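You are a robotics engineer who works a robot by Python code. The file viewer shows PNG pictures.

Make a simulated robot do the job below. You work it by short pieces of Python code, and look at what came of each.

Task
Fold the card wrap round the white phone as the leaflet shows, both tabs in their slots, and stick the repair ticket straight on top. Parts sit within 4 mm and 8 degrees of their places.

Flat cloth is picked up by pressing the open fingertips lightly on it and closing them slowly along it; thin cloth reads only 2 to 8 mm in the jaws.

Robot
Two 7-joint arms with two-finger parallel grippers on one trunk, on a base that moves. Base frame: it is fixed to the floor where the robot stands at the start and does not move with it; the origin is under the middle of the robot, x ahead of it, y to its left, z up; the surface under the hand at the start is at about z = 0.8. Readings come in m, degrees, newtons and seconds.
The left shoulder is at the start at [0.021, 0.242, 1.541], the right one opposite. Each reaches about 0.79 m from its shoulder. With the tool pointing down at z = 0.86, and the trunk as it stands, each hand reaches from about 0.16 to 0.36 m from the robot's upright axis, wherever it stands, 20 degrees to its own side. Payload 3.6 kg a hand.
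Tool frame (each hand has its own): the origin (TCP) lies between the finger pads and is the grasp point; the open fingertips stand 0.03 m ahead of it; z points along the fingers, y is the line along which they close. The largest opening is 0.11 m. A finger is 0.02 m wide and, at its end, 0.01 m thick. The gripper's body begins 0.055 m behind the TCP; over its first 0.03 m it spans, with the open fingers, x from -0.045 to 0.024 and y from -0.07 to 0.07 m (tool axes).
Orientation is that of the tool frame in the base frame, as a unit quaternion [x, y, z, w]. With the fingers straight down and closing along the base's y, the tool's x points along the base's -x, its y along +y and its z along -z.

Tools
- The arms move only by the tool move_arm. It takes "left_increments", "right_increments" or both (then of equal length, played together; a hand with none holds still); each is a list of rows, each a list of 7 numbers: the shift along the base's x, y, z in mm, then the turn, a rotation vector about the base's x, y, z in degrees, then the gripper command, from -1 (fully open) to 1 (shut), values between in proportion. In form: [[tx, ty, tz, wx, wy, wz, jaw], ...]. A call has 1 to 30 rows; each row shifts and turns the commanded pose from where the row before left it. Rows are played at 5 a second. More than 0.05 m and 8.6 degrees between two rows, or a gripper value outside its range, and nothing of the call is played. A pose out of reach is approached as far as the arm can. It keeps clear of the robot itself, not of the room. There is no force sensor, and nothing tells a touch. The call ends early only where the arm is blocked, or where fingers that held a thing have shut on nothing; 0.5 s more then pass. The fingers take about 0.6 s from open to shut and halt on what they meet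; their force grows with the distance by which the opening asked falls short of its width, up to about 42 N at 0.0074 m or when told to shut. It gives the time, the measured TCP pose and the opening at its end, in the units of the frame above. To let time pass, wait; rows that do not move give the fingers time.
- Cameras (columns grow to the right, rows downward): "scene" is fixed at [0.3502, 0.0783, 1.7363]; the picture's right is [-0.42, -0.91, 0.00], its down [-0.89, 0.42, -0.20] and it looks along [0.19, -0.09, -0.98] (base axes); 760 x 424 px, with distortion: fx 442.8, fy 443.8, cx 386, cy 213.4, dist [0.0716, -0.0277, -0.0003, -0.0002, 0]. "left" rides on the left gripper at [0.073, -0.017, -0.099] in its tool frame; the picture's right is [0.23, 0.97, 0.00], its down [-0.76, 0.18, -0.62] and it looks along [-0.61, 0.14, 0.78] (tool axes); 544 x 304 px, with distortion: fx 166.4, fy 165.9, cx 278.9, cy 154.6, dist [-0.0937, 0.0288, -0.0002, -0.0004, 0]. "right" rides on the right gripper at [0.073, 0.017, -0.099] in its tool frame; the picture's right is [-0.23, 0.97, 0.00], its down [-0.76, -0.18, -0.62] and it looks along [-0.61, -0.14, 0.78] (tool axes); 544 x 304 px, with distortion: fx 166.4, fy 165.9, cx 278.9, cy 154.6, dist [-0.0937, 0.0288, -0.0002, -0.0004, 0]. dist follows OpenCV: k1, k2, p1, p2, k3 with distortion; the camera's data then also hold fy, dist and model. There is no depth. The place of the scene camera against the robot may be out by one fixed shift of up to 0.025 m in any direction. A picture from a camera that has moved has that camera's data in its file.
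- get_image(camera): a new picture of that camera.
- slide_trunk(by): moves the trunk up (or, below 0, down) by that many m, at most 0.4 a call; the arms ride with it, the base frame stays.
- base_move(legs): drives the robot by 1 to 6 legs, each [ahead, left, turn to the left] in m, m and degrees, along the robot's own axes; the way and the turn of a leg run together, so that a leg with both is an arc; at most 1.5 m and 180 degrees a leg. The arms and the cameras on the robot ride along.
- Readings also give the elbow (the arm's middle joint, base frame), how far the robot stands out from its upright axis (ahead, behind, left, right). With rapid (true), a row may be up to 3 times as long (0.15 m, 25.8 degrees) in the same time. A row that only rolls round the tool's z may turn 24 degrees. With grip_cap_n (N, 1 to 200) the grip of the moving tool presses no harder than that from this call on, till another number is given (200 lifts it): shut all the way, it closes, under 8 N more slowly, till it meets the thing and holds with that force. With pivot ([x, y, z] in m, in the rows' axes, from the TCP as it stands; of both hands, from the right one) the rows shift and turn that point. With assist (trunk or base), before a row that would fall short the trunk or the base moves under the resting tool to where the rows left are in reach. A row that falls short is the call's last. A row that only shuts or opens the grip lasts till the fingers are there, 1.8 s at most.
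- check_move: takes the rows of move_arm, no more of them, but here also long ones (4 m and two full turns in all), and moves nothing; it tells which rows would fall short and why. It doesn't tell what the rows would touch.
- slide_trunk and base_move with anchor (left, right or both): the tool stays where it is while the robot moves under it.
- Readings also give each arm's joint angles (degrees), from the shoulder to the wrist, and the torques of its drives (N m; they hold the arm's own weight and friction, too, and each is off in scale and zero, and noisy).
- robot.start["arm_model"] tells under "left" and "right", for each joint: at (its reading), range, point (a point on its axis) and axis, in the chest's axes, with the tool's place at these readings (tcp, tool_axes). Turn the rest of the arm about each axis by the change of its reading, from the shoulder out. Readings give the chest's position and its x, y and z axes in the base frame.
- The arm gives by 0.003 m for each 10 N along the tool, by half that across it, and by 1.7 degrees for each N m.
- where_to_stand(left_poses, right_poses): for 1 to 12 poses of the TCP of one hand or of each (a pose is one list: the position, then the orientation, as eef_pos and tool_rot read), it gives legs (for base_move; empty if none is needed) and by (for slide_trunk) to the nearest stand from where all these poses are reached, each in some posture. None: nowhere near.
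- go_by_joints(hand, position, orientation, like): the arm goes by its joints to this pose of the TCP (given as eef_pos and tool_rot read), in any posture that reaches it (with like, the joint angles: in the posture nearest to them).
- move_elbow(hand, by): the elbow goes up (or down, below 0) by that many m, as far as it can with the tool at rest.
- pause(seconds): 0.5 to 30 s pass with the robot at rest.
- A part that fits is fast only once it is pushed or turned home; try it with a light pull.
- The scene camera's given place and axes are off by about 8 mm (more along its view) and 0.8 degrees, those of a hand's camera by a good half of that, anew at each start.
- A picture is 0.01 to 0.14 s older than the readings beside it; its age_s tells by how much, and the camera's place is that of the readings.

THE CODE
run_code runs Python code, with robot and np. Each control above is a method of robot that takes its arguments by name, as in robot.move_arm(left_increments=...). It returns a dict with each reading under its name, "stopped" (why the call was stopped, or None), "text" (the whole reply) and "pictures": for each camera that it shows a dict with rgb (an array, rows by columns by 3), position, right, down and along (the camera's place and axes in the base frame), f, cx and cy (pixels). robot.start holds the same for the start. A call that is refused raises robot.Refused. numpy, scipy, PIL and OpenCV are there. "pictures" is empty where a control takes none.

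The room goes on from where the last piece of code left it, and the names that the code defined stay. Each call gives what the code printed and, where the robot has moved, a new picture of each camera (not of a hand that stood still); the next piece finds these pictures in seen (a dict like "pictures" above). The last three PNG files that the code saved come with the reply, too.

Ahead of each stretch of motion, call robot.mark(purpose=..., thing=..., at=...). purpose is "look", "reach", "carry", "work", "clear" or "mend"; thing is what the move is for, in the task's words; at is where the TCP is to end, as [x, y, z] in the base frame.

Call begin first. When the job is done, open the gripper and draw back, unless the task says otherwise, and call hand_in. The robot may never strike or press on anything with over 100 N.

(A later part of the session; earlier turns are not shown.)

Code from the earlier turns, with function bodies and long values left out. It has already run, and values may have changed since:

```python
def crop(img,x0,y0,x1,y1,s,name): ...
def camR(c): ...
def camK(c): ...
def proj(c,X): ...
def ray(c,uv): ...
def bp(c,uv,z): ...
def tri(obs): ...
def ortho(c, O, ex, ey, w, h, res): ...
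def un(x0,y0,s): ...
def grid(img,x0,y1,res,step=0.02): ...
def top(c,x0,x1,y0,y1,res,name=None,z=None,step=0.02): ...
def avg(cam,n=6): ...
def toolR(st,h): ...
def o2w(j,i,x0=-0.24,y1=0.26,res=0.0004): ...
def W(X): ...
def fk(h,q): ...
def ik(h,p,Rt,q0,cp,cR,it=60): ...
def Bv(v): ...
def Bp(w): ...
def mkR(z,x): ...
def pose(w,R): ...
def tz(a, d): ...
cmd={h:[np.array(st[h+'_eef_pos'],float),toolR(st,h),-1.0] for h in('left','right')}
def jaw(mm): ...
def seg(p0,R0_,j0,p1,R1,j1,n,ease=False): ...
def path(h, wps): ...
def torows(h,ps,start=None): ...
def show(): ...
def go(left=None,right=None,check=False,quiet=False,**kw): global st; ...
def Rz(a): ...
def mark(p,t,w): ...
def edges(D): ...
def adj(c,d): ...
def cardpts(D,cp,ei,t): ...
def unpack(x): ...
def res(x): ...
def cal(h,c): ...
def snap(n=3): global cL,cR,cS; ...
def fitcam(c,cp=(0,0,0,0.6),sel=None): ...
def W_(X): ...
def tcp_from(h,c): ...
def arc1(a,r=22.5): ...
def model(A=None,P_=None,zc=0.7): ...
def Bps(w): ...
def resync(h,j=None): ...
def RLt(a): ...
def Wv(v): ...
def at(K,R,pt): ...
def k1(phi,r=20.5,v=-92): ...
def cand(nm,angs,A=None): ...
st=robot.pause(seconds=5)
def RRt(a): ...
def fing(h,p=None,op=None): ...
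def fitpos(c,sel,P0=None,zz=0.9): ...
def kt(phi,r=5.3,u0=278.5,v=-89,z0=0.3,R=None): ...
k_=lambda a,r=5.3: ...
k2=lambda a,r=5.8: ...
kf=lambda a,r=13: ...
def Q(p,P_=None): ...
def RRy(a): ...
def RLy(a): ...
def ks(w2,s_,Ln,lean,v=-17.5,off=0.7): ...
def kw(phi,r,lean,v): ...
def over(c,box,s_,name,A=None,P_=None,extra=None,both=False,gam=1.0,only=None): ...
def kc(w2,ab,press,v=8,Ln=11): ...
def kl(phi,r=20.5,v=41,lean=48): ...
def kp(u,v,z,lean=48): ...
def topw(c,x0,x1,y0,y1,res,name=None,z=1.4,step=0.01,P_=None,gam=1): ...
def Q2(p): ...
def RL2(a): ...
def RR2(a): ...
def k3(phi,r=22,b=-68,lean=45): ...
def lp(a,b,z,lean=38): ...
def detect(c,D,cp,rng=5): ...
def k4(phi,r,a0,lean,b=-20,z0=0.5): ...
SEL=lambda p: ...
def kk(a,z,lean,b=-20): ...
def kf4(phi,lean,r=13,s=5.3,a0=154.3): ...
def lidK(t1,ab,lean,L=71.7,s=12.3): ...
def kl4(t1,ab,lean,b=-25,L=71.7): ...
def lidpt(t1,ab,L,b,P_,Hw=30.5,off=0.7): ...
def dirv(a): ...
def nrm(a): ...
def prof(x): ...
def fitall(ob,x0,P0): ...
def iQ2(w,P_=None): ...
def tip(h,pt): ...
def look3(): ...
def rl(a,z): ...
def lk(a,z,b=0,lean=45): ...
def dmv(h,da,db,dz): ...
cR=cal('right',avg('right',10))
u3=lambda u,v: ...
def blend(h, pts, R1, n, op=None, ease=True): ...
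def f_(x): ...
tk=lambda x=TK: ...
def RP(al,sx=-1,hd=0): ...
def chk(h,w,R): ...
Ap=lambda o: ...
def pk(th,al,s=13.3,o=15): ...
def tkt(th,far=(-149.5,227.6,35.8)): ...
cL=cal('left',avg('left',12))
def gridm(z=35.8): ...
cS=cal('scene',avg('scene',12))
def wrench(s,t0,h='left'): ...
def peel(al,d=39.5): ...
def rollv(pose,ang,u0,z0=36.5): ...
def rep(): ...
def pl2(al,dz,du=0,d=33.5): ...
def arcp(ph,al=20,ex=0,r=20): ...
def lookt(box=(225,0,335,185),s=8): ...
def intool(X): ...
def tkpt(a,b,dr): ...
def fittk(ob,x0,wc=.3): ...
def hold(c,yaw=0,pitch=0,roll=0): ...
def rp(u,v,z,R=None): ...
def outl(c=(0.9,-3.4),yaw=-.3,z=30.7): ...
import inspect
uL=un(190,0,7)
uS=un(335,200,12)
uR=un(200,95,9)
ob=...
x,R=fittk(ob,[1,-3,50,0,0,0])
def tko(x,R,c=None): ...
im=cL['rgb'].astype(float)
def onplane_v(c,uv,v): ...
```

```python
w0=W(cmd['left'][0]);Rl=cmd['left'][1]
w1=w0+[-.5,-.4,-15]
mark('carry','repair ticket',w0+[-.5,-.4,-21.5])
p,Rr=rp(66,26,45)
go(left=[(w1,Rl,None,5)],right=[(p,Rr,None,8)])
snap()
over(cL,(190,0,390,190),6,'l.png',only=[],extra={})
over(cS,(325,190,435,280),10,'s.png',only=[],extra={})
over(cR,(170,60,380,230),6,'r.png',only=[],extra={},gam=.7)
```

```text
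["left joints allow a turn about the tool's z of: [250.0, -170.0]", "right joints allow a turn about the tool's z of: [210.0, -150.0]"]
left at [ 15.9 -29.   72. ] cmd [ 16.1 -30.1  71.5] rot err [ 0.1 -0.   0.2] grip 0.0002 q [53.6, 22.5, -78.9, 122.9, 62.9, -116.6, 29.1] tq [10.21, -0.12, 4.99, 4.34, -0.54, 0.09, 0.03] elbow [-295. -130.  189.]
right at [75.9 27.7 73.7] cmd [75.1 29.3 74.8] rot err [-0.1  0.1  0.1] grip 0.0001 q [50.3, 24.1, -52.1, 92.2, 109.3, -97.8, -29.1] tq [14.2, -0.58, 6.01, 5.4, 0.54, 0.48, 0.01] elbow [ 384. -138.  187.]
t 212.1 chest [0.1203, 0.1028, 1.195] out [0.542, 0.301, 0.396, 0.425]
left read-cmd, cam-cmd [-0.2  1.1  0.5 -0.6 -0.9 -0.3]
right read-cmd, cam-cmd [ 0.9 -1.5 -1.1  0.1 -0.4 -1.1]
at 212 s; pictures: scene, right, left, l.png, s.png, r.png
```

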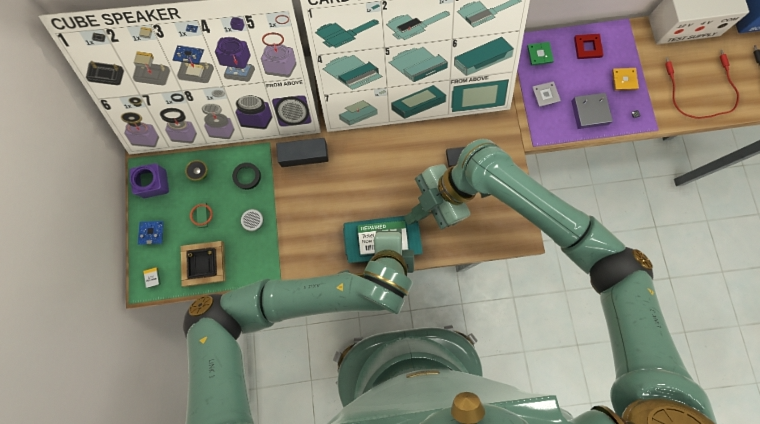

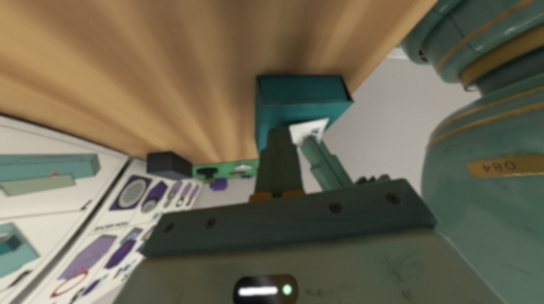

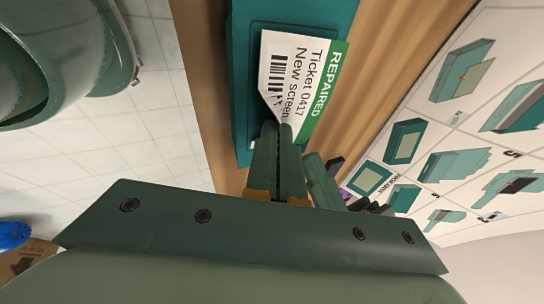

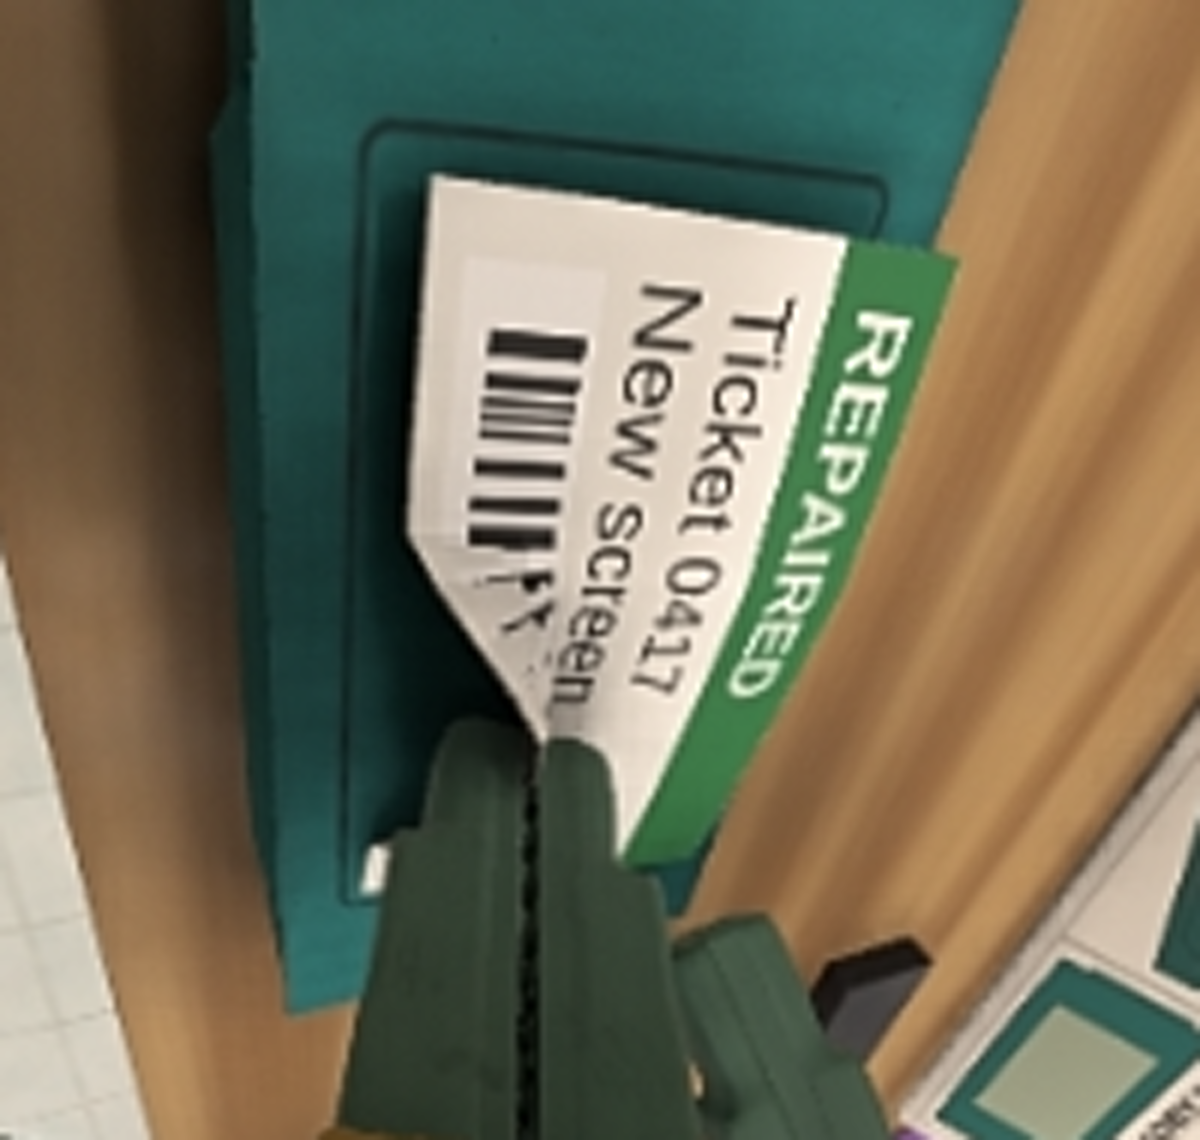

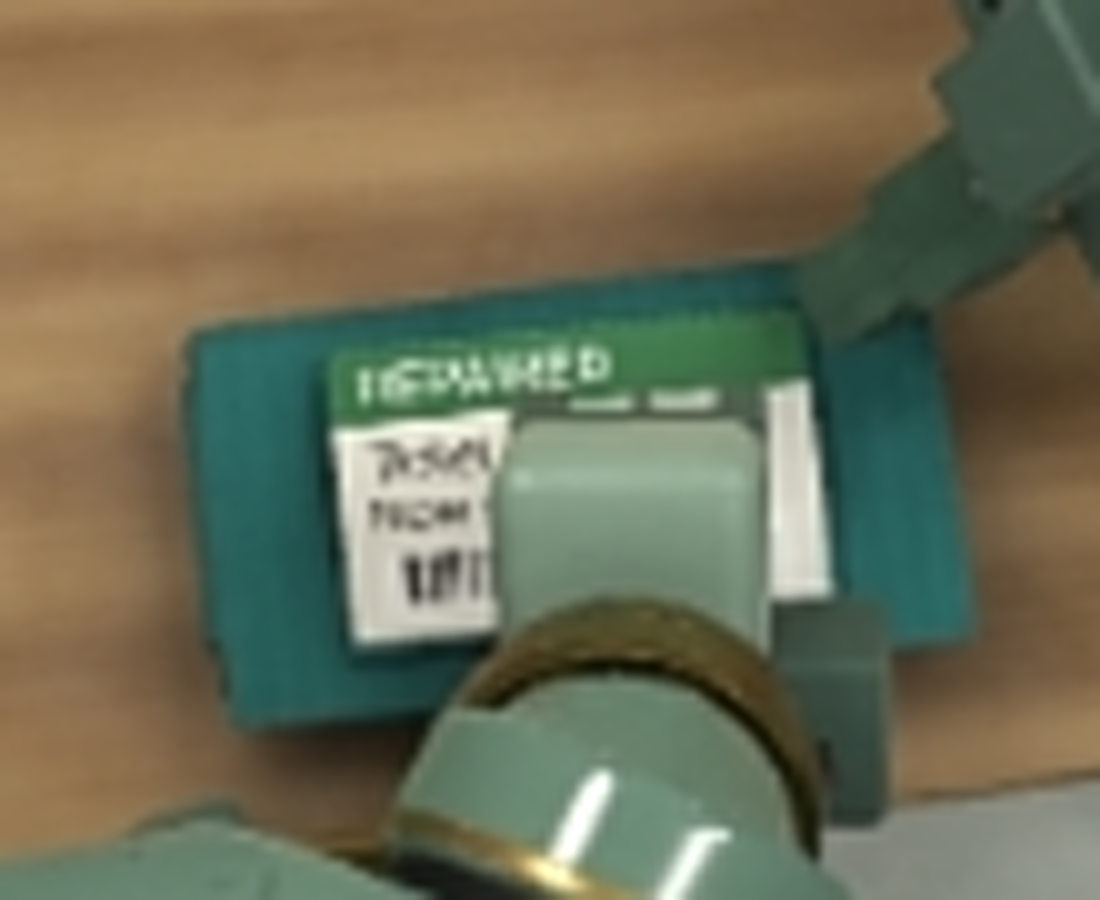

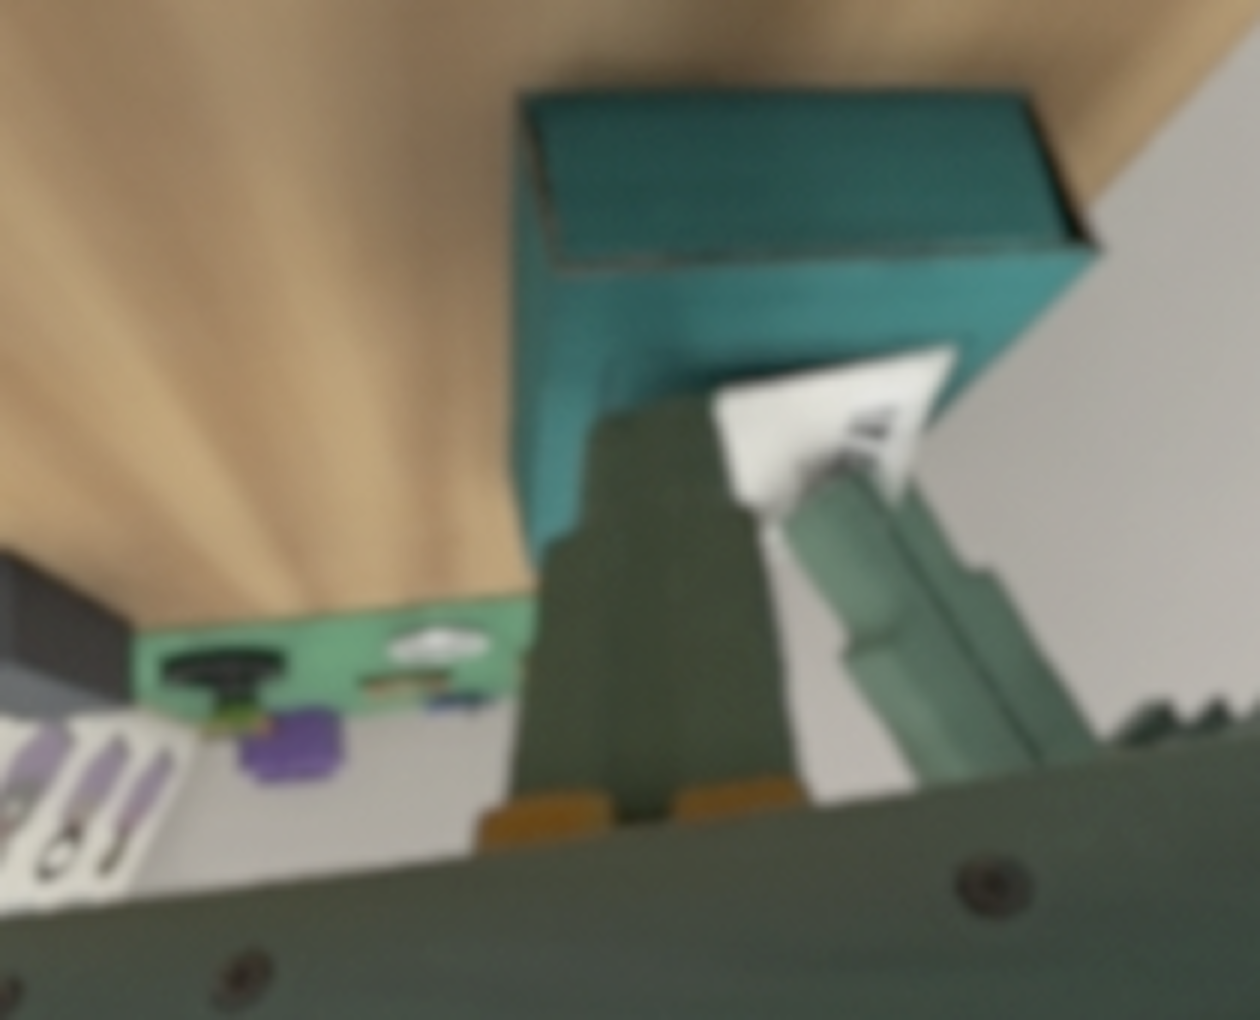

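```python
uL=un(190,0,6);uS=un(325,190,10);uR=un(170,60,6)
def B(c,uv,z=30.7): return np.round(W(bp(c,uv,.8+z/1000)[0]),1)
print('L corner',B(cL,uL(361,894)),'outline NR',B(cL,uL(340,904)),'NL',B(cL,uL(367,122)),'FL',B(cL,uL(893,183)),'lid',B(cL,uL(287,1016)))
print('R corner',B(cR,uR(958,345)),'lid NR',B(cR,uR(1103,250)),'lid FR',B(cR,uR(555,277)))
print('S corner',B(cS,uS(835,593)),'FR',B(cS,uS(798,308)),'lid NR',B(cS,uS(975,637)))
ob=[(cL,uL(432,175),-50,-30),(cL,uL(960,258),-50,30),(cL,uL(848,240),-50,15),(cL,uL(707,848),50,30),(cL,uL(361,894),50,-30),
(cS,uS(354,645),-50,-30),(cS,uS(332,430),-50,15),(cS,uS(325,352),-50,30),(cS,uS(798,308),50,30),(cS,uS(808,379),50,15),(cS,uS(835,593),50,-30),(cR,uR(958,345),50,-30)]
x,R=fittk(ob,[1,-3,42,0,0,5])
for a,b in[(0,5),(2,6),(1,7),(3,8),(4,10)]:
    print(ob[a][2:],tri(*[(ob[i][0],ob[i][1]) for i in(a,b)]) if False else '')
```

```text
L corner [ 50.1 -34.4  30.7] outline NR [ 51.3 -37.9  30.7] NL [-51.6 -36.5  30.7] FL [-51.4  27.8  30.7] lid [ 76.9 -47.6  30.7]
R corner [ 49.2 -33.6  30.7] lid NR [ 78.7 -44.   30.7] lid FR [76.9 38.  30.7]
S corner [ 50.5 -33.1  30.7] FR [51.1 27.6 30.7] lid NR [ 78.  -45.8  30.7]
centre [ 0.2 -2.1 32.4] yaw,pitch,roll [-1.1  7.9 -3.2] cam [ 0.2 -0.3 -0.5] droop -18.0 [ 0.1  0.5  0.1 -0.4  0.2 -0.5 -1.7  1.3  1.  -0.6  0.5  0.2  0.4 -0.3  0.3  0.6  0.  -0.2 -0.3 -0.2 -0.7  0.1 -0.2  0.1  0.1 -0.1 -0.1 -0.5]
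(-50, -30) 
(-50, 15) 
(-50, 30) 
(50, 30) 
(50, -30) 
at 212 s; pictures: none, as the robot has not moved
```

```python
w2=w1+[0,-.9,-5.5]
p,Rr=rp(34,12,43)
go(left=[(w2,Rl,None,2)],right=[(p,Rr,None,12)])
snap()
over(cL,(190,0,390,190),6,'l.png',only=[],extra={})
over(cS,(325,190,435,280),10,'s.png',only=[],extra={})
over(cR,(170,40,380,210),6,'r.png',only=[],extra={},gam=.7)
```

```text
["left joints allow a turn about the tool's z of: [250.0, -170.0]", "right joints allow a turn about the tool's z of: [250.0, -150.0]"]
left at [ 16.1 -30.7  66.4] cmd [ 16.1 -31.   66. ] rot err [ 0.1 -0.   0.2] grip 0.0002 q [53.0, 22.7, -79.4, 122.4, 61.5, -115.4, 28.5] tq [10.18, -0.51, 5.06, 4.2, -0.44, 0.04, 0.06] elbow [-297. -132.  183.]
right at [42.4 15.7 73.1] cmd [43.1 15.3 72.8] rot err [-0.1  0.1  0.1] grip 0.0001 q [49.2, 20.4, -53.3, 93.5, 105.3, -97.1, -25.5] tq [14.07, -2.16, 5.85, 5.39, 0.57, 0.47, 0.0] elbow [ 364. -141.  178.]
t 213.3 chest [0.1202, 0.1028, 1.1952] out [0.527, 0.301, 0.396, 0.403]
left read-cmd, cam-cmd [-0.   0.2  0.4 -0.1 -0.3  0. ]
right read-cmd, cam-cmd [-0.7  0.4  0.3 -0.1 -0.2  0.4]
at 213 s; pictures: scene, right, left, l.png, s.png, r.png
```

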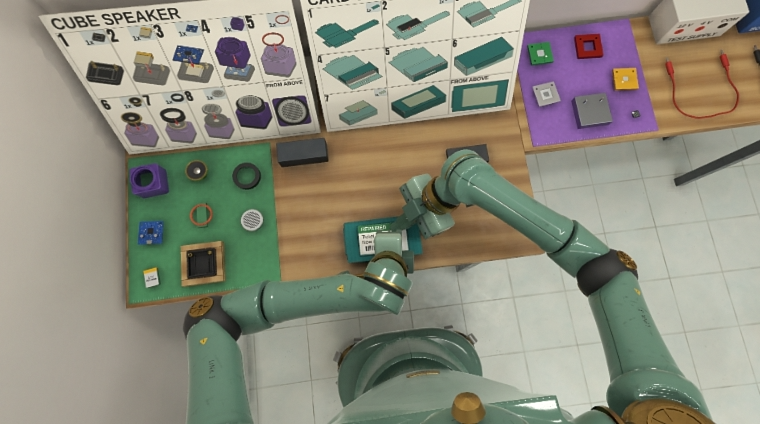

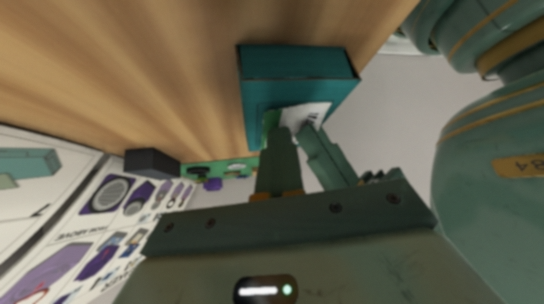

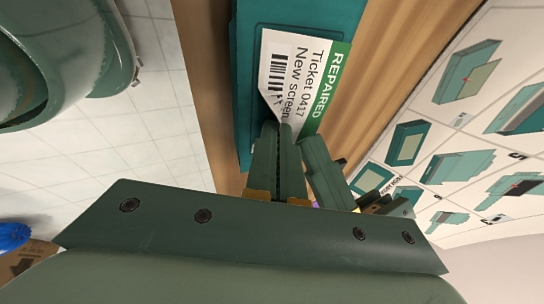

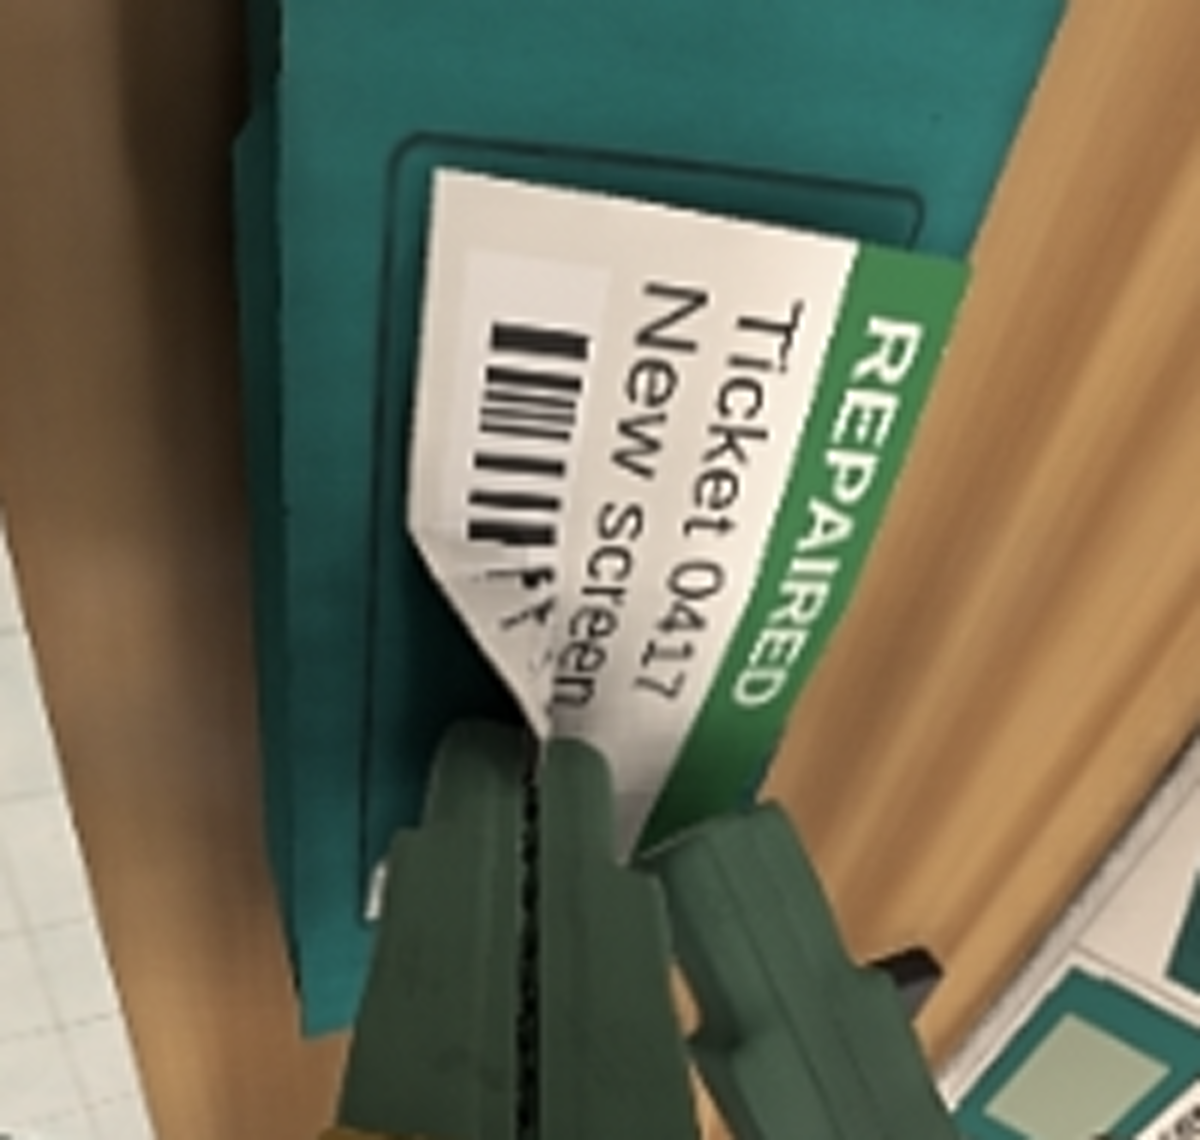

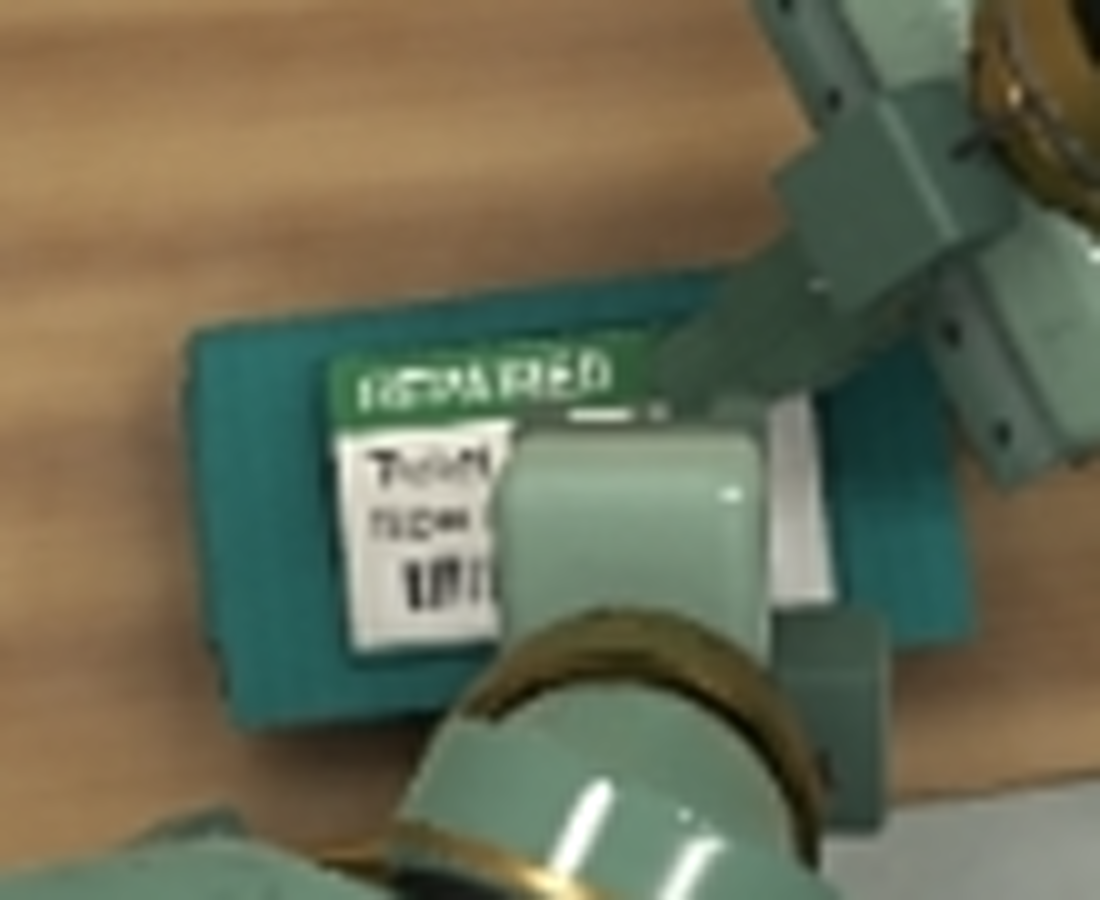

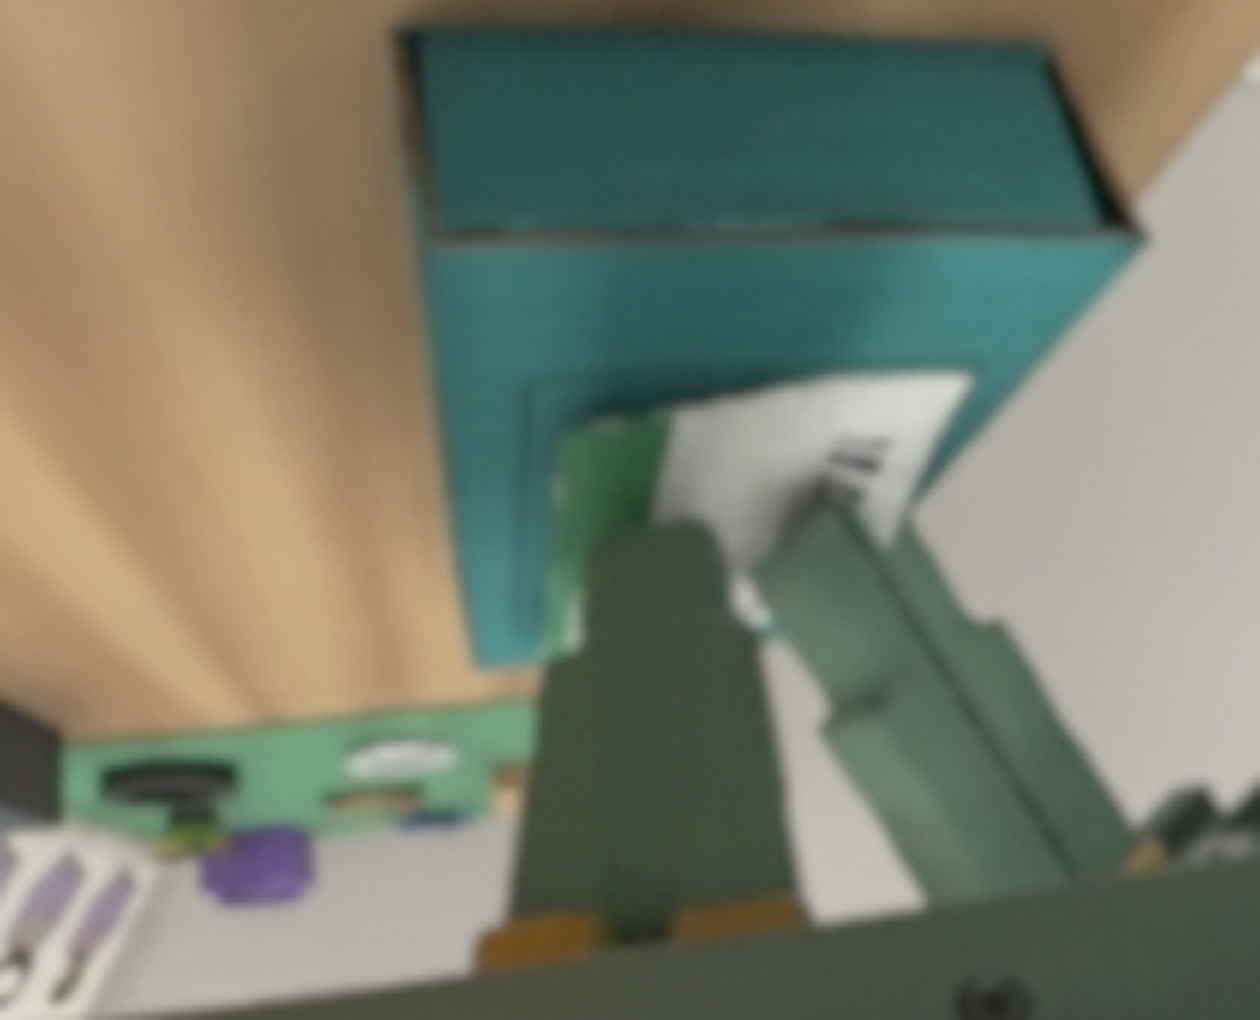

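```python
uR=un(170,40,6)
print('L corner',B(cL,uL(366,920)),'outline NL',B(cL,uL(396,131)),'FL',B(cL,uL(930,196)),'near edge',B(cL,uL(364,800)),B(cL,uL(374,500)),'lid',B(cL,uL(302,1036)))
print('R corner',B(cR,uR(975,371)),B(cR,uR(820,375)),'outline FR',B(cR,uR(528,384)),'lid NR',B(cR,uR(1148,238)),'lid FR',B(cR,uR(425,243)))
print('S corner',B(cS,uS(836,600)))
for n_,a,b in[('NL',uL(434,167),uS(354,651)),('band L',uL(858,243),uS(333,434)),('FL',uL(972,262),uS(326,356))]:
    X,r_=tri([(cL,a),(cS,b)]);print(n_,np.round(W(X),1),r_)
X,r_=tri([(cR,uR(672,408)),(cS,uS(810,384))]);print('band R',np.round(W(X),1),r_)
```

```text
L corner [ 50.8 -35.6  30.7] outline NL [-51.5 -35.7  30.7] FL [-50.9  29.2  30.7] near edge [ 25.8 -36.4  30.7] [-17.5 -36.4  30.7] lid [ 76.7 -46.7  30.7]
R corner [ 47.2 -36.2  30.7] [ 47.5 -12.5  30.7] outline FR [48.5 27.9 30.7] lid NR [ 76.  -45.6  30.7] lid FR [76.5 39.  30.7]
S corner [ 50.5 -34.5  30.7]
NL [-49.7 -32.7  33.2] [array([ 0.4, -0.6]), array([0.1, 0.1])]
band L [-48.2  11.5  40.8] [array([ 0.7, -1.1]), array([0.3, 0.1])]
FL [-47.6  27.9  41.8] [array([ 0.7, -1. ]), array([0.3, 0. ])]
band R [51.  10.  36.9] [array([-0.1,  0. ]), array([0., 0.])]
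at 213 s; pictures: none, as the robot has not moved
```

```python
p,Rr=rp(34,12,29)
mark('work','repair ticket',p)
pm,_=rp(34,12,34)
go(right=[(pm,Rr,None,5),(p,Rr,None,1.8)])
snap()
over(cL,(190,0,390,190),6,'l.png',only=[],extra={})
over(cS,(325,190,435,280),10,'s.png',only=[],extra={})
over(cR,(150,30,390,210),5,'r.png',only=[],extra={},gam=.7)
```

```text
["right joints allow a turn about the tool's z of: [250.0, -150.0]"]
left at [ 16.  -30.9  66.5] cmd [ 16.1 -31.   66. ] rot err [0.2 0.1 0.1] grip 0.0002 q [53.0, 22.7, -79.4, 122.4, 61.5, -115.4, 28.5] tq [10.03, -0.9, 4.77, 4.26, -0.43, 0.06, 0.09] elbow [-297. -132.  183.]
right at [44.1 15.3 61.7] cmd [43.1 15.3 58.8] rot err [0.2 0.4 0. ] grip 0.0001 q [48.0, 20.0, -53.1, 92.1, 104.1, -96.1, -27.8] tq [10.71, -0.42, 3.59, 4.34, 0.16, 0.06, -0.02] elbow [ 368. -147.  173.]
t 214.5 chest [0.1212, 0.104, 1.1952] out [0.527, 0.301, 0.396, 0.402]
left read-cmd, cam-cmd [-0.1  0.1  0.5 -0.2 -0.5  0.1]
right read-cmd, cam-cmd [1.  0.1 2.9 0.9 0.3 3.1]
at 215 s; pictures: scene, right, l.png, s.png, r.png
```

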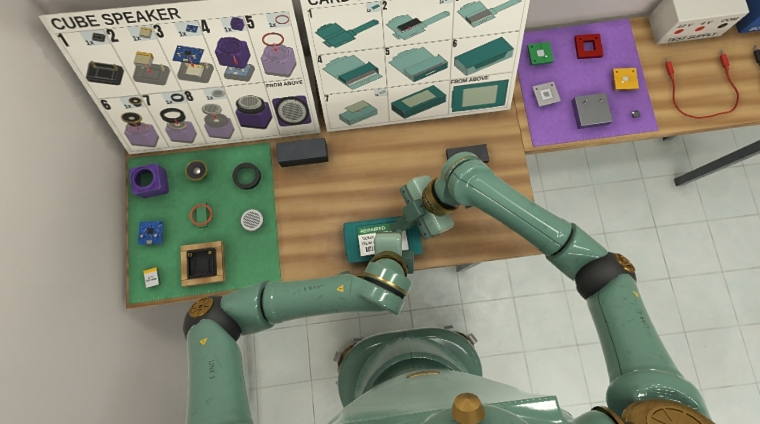

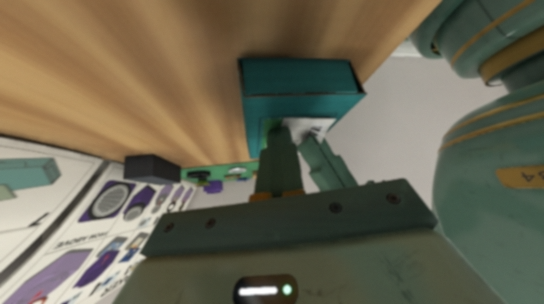

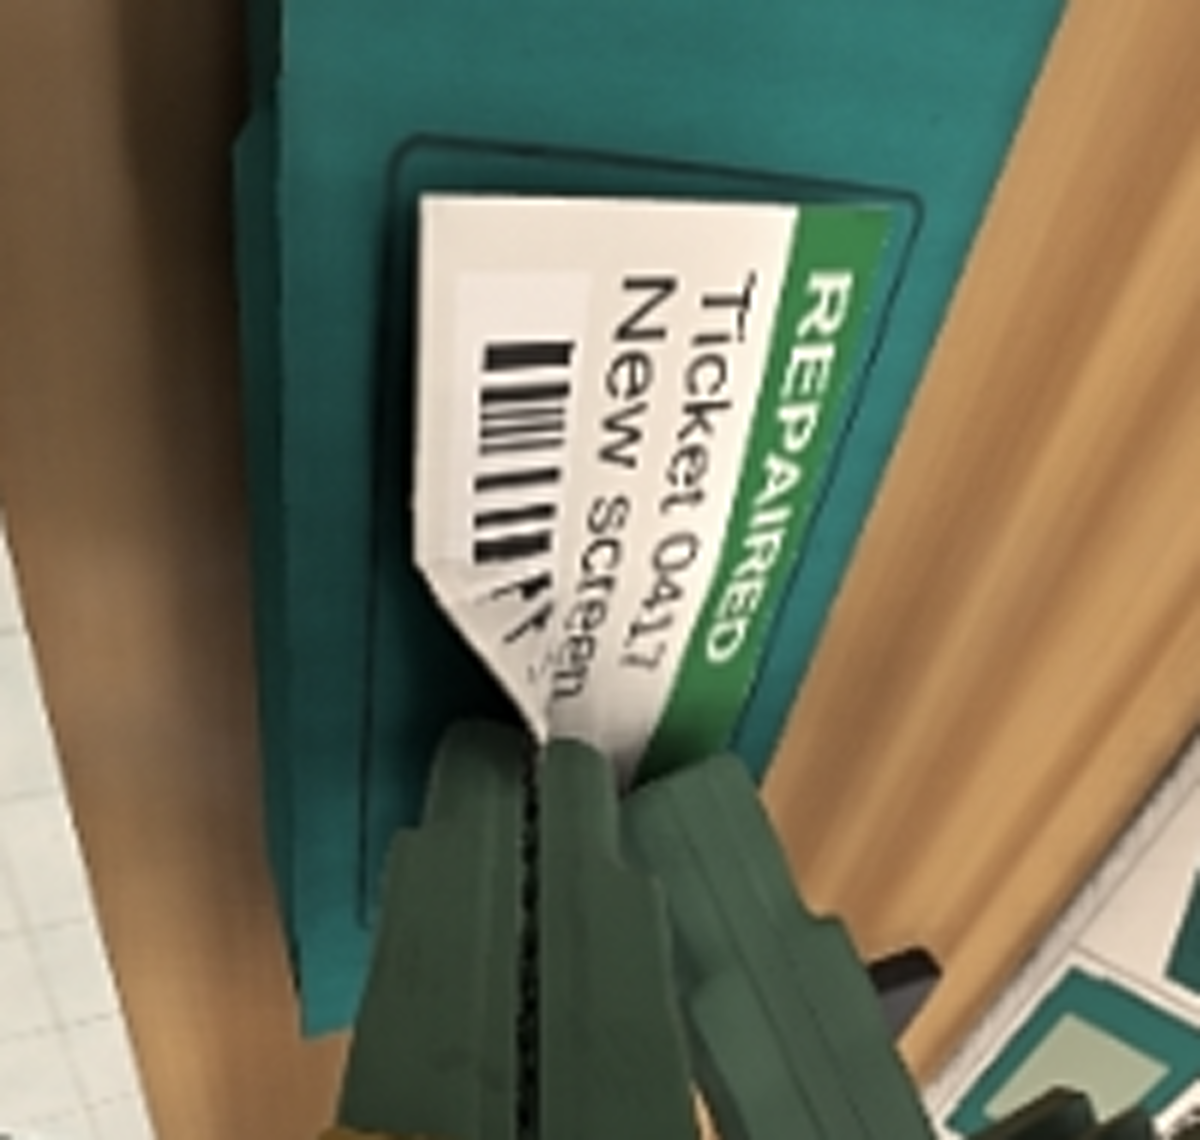

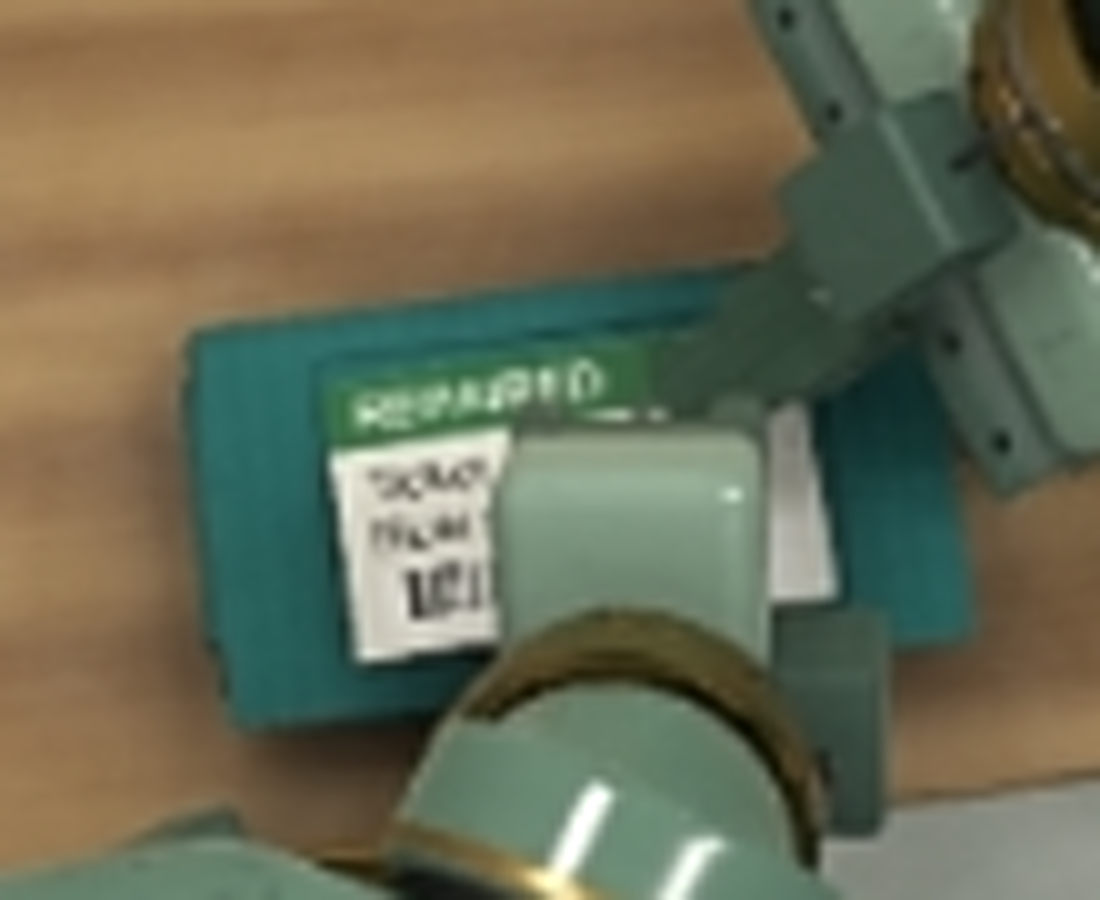

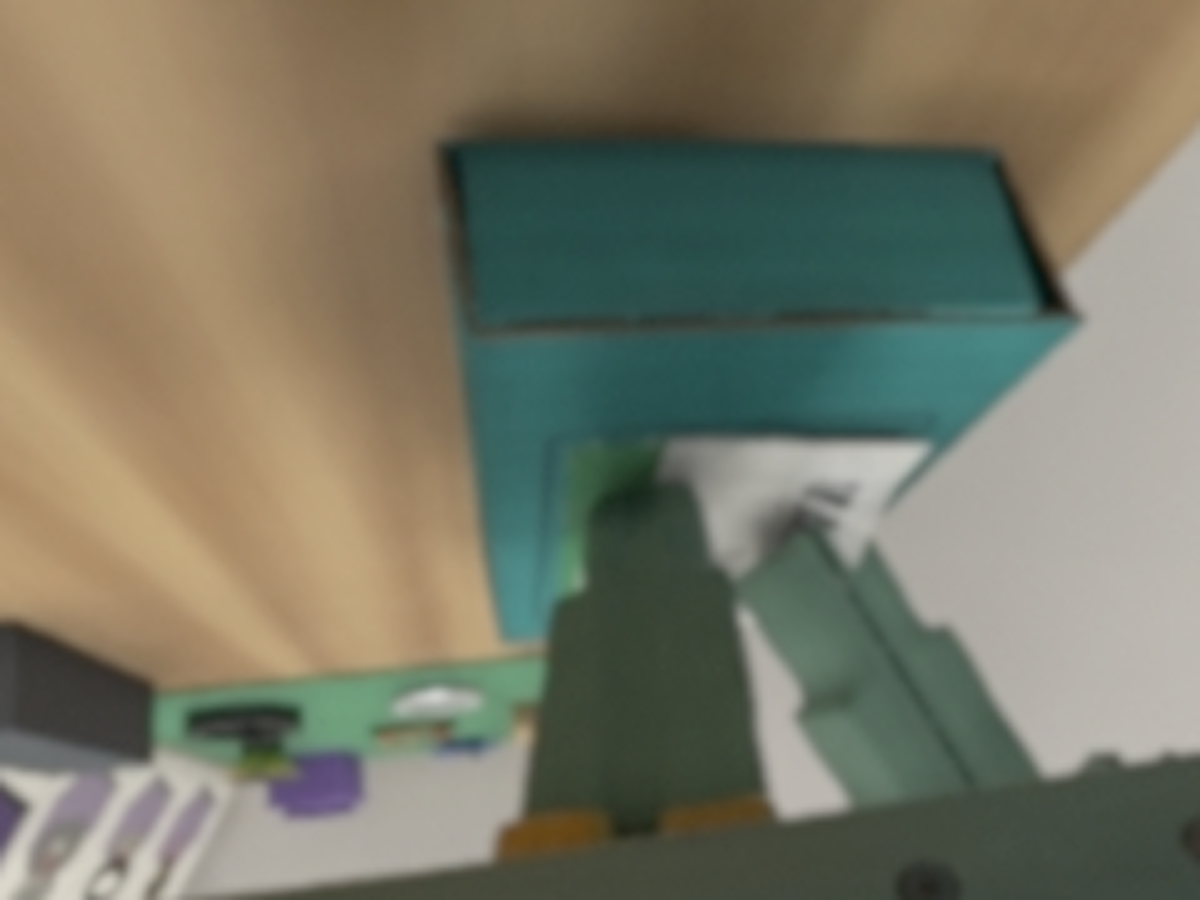

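```python
print('FL',B(cL,uL(891,211)),'outline FL',B(cL,uL(930,197)),'S FL',B(cS,uS(320,378)),'S NL',B(cS,uS(358,662),35),'S NR',B(cS,uS(838,594),35))
ax=Wv(Rl[:,2]);ax=ax/np.linalg.norm(ax);print(ax)
w3=w2+[0,0,1];w4=w3-26*ax
mark('clear','repair ticket',w4)
go(left=[(w2,Rl,14,5)],quiet=True);print(st['left_grip_width'])
go(left=[(w3-6*ax,Rl,14,7),(w4,Rl,14,11)])
snap()
over(cL,(190,0,390,190),6,'l.png',only=[],extra={})
over(cS,(325,190,435,280),10,'s.png',only=[],extra={})
over(cR,(150,30,390,210),5,'r.png',only=[],extra={},gam=.7)
```

```text
FL [-49.1  24.1  30.7] outline FL [-50.9  29.3  30.7] S FL [-50.5  25.7  30.7] S NL [-49.4 -35.1  35. ] S NR [ 50.8 -33.9  35. ]
[ 0.1504  0.4444 -0.8831]
["left joints allow a turn about the tool's z of: [250.0, -170.0]"]
0.0141
["left joints allow a turn about the tool's z of: [250.0, -180.0]"]
left at [ 11.9 -42.4  90. ] cmd [ 12.2 -42.5  90. ] rot err [0.3 0.  0.1] grip 0.0141 q [54.1, 22.8, -78.2, 127.2, 67.4, -122.6, 33.8] tq [10.26, -0.66, 4.95, 3.73, -0.42, -0.06, 0.11] elbow [-297. -129.  190.]
right at [44.  15.2 61.6] cmd [43.1 15.3 58.8] rot err [0.1 0.5 0.1] grip 0.0001 q [48.0, 20.1, -53.1, 92.1, 104.2, -96.0, -27.8] tq [11.7, -0.58, 3.72, 4.52, 0.07, -0.08, 0.04] elbow [ 368. -147.  173.]
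t 216.1 chest [0.1211, 0.1041, 1.1951] out [0.527, 0.301, 0.4, 0.402]
left read-cmd, cam-cmd [-0.3  0.1  0.  -0.1 -1.4  0.7]
right read-cmd, cam-cmd [ 1.  -0.1  2.8  0.8 -0.1  3.1]
at 216 s; pictures: scene, left, l.png, s.png, r.png
```

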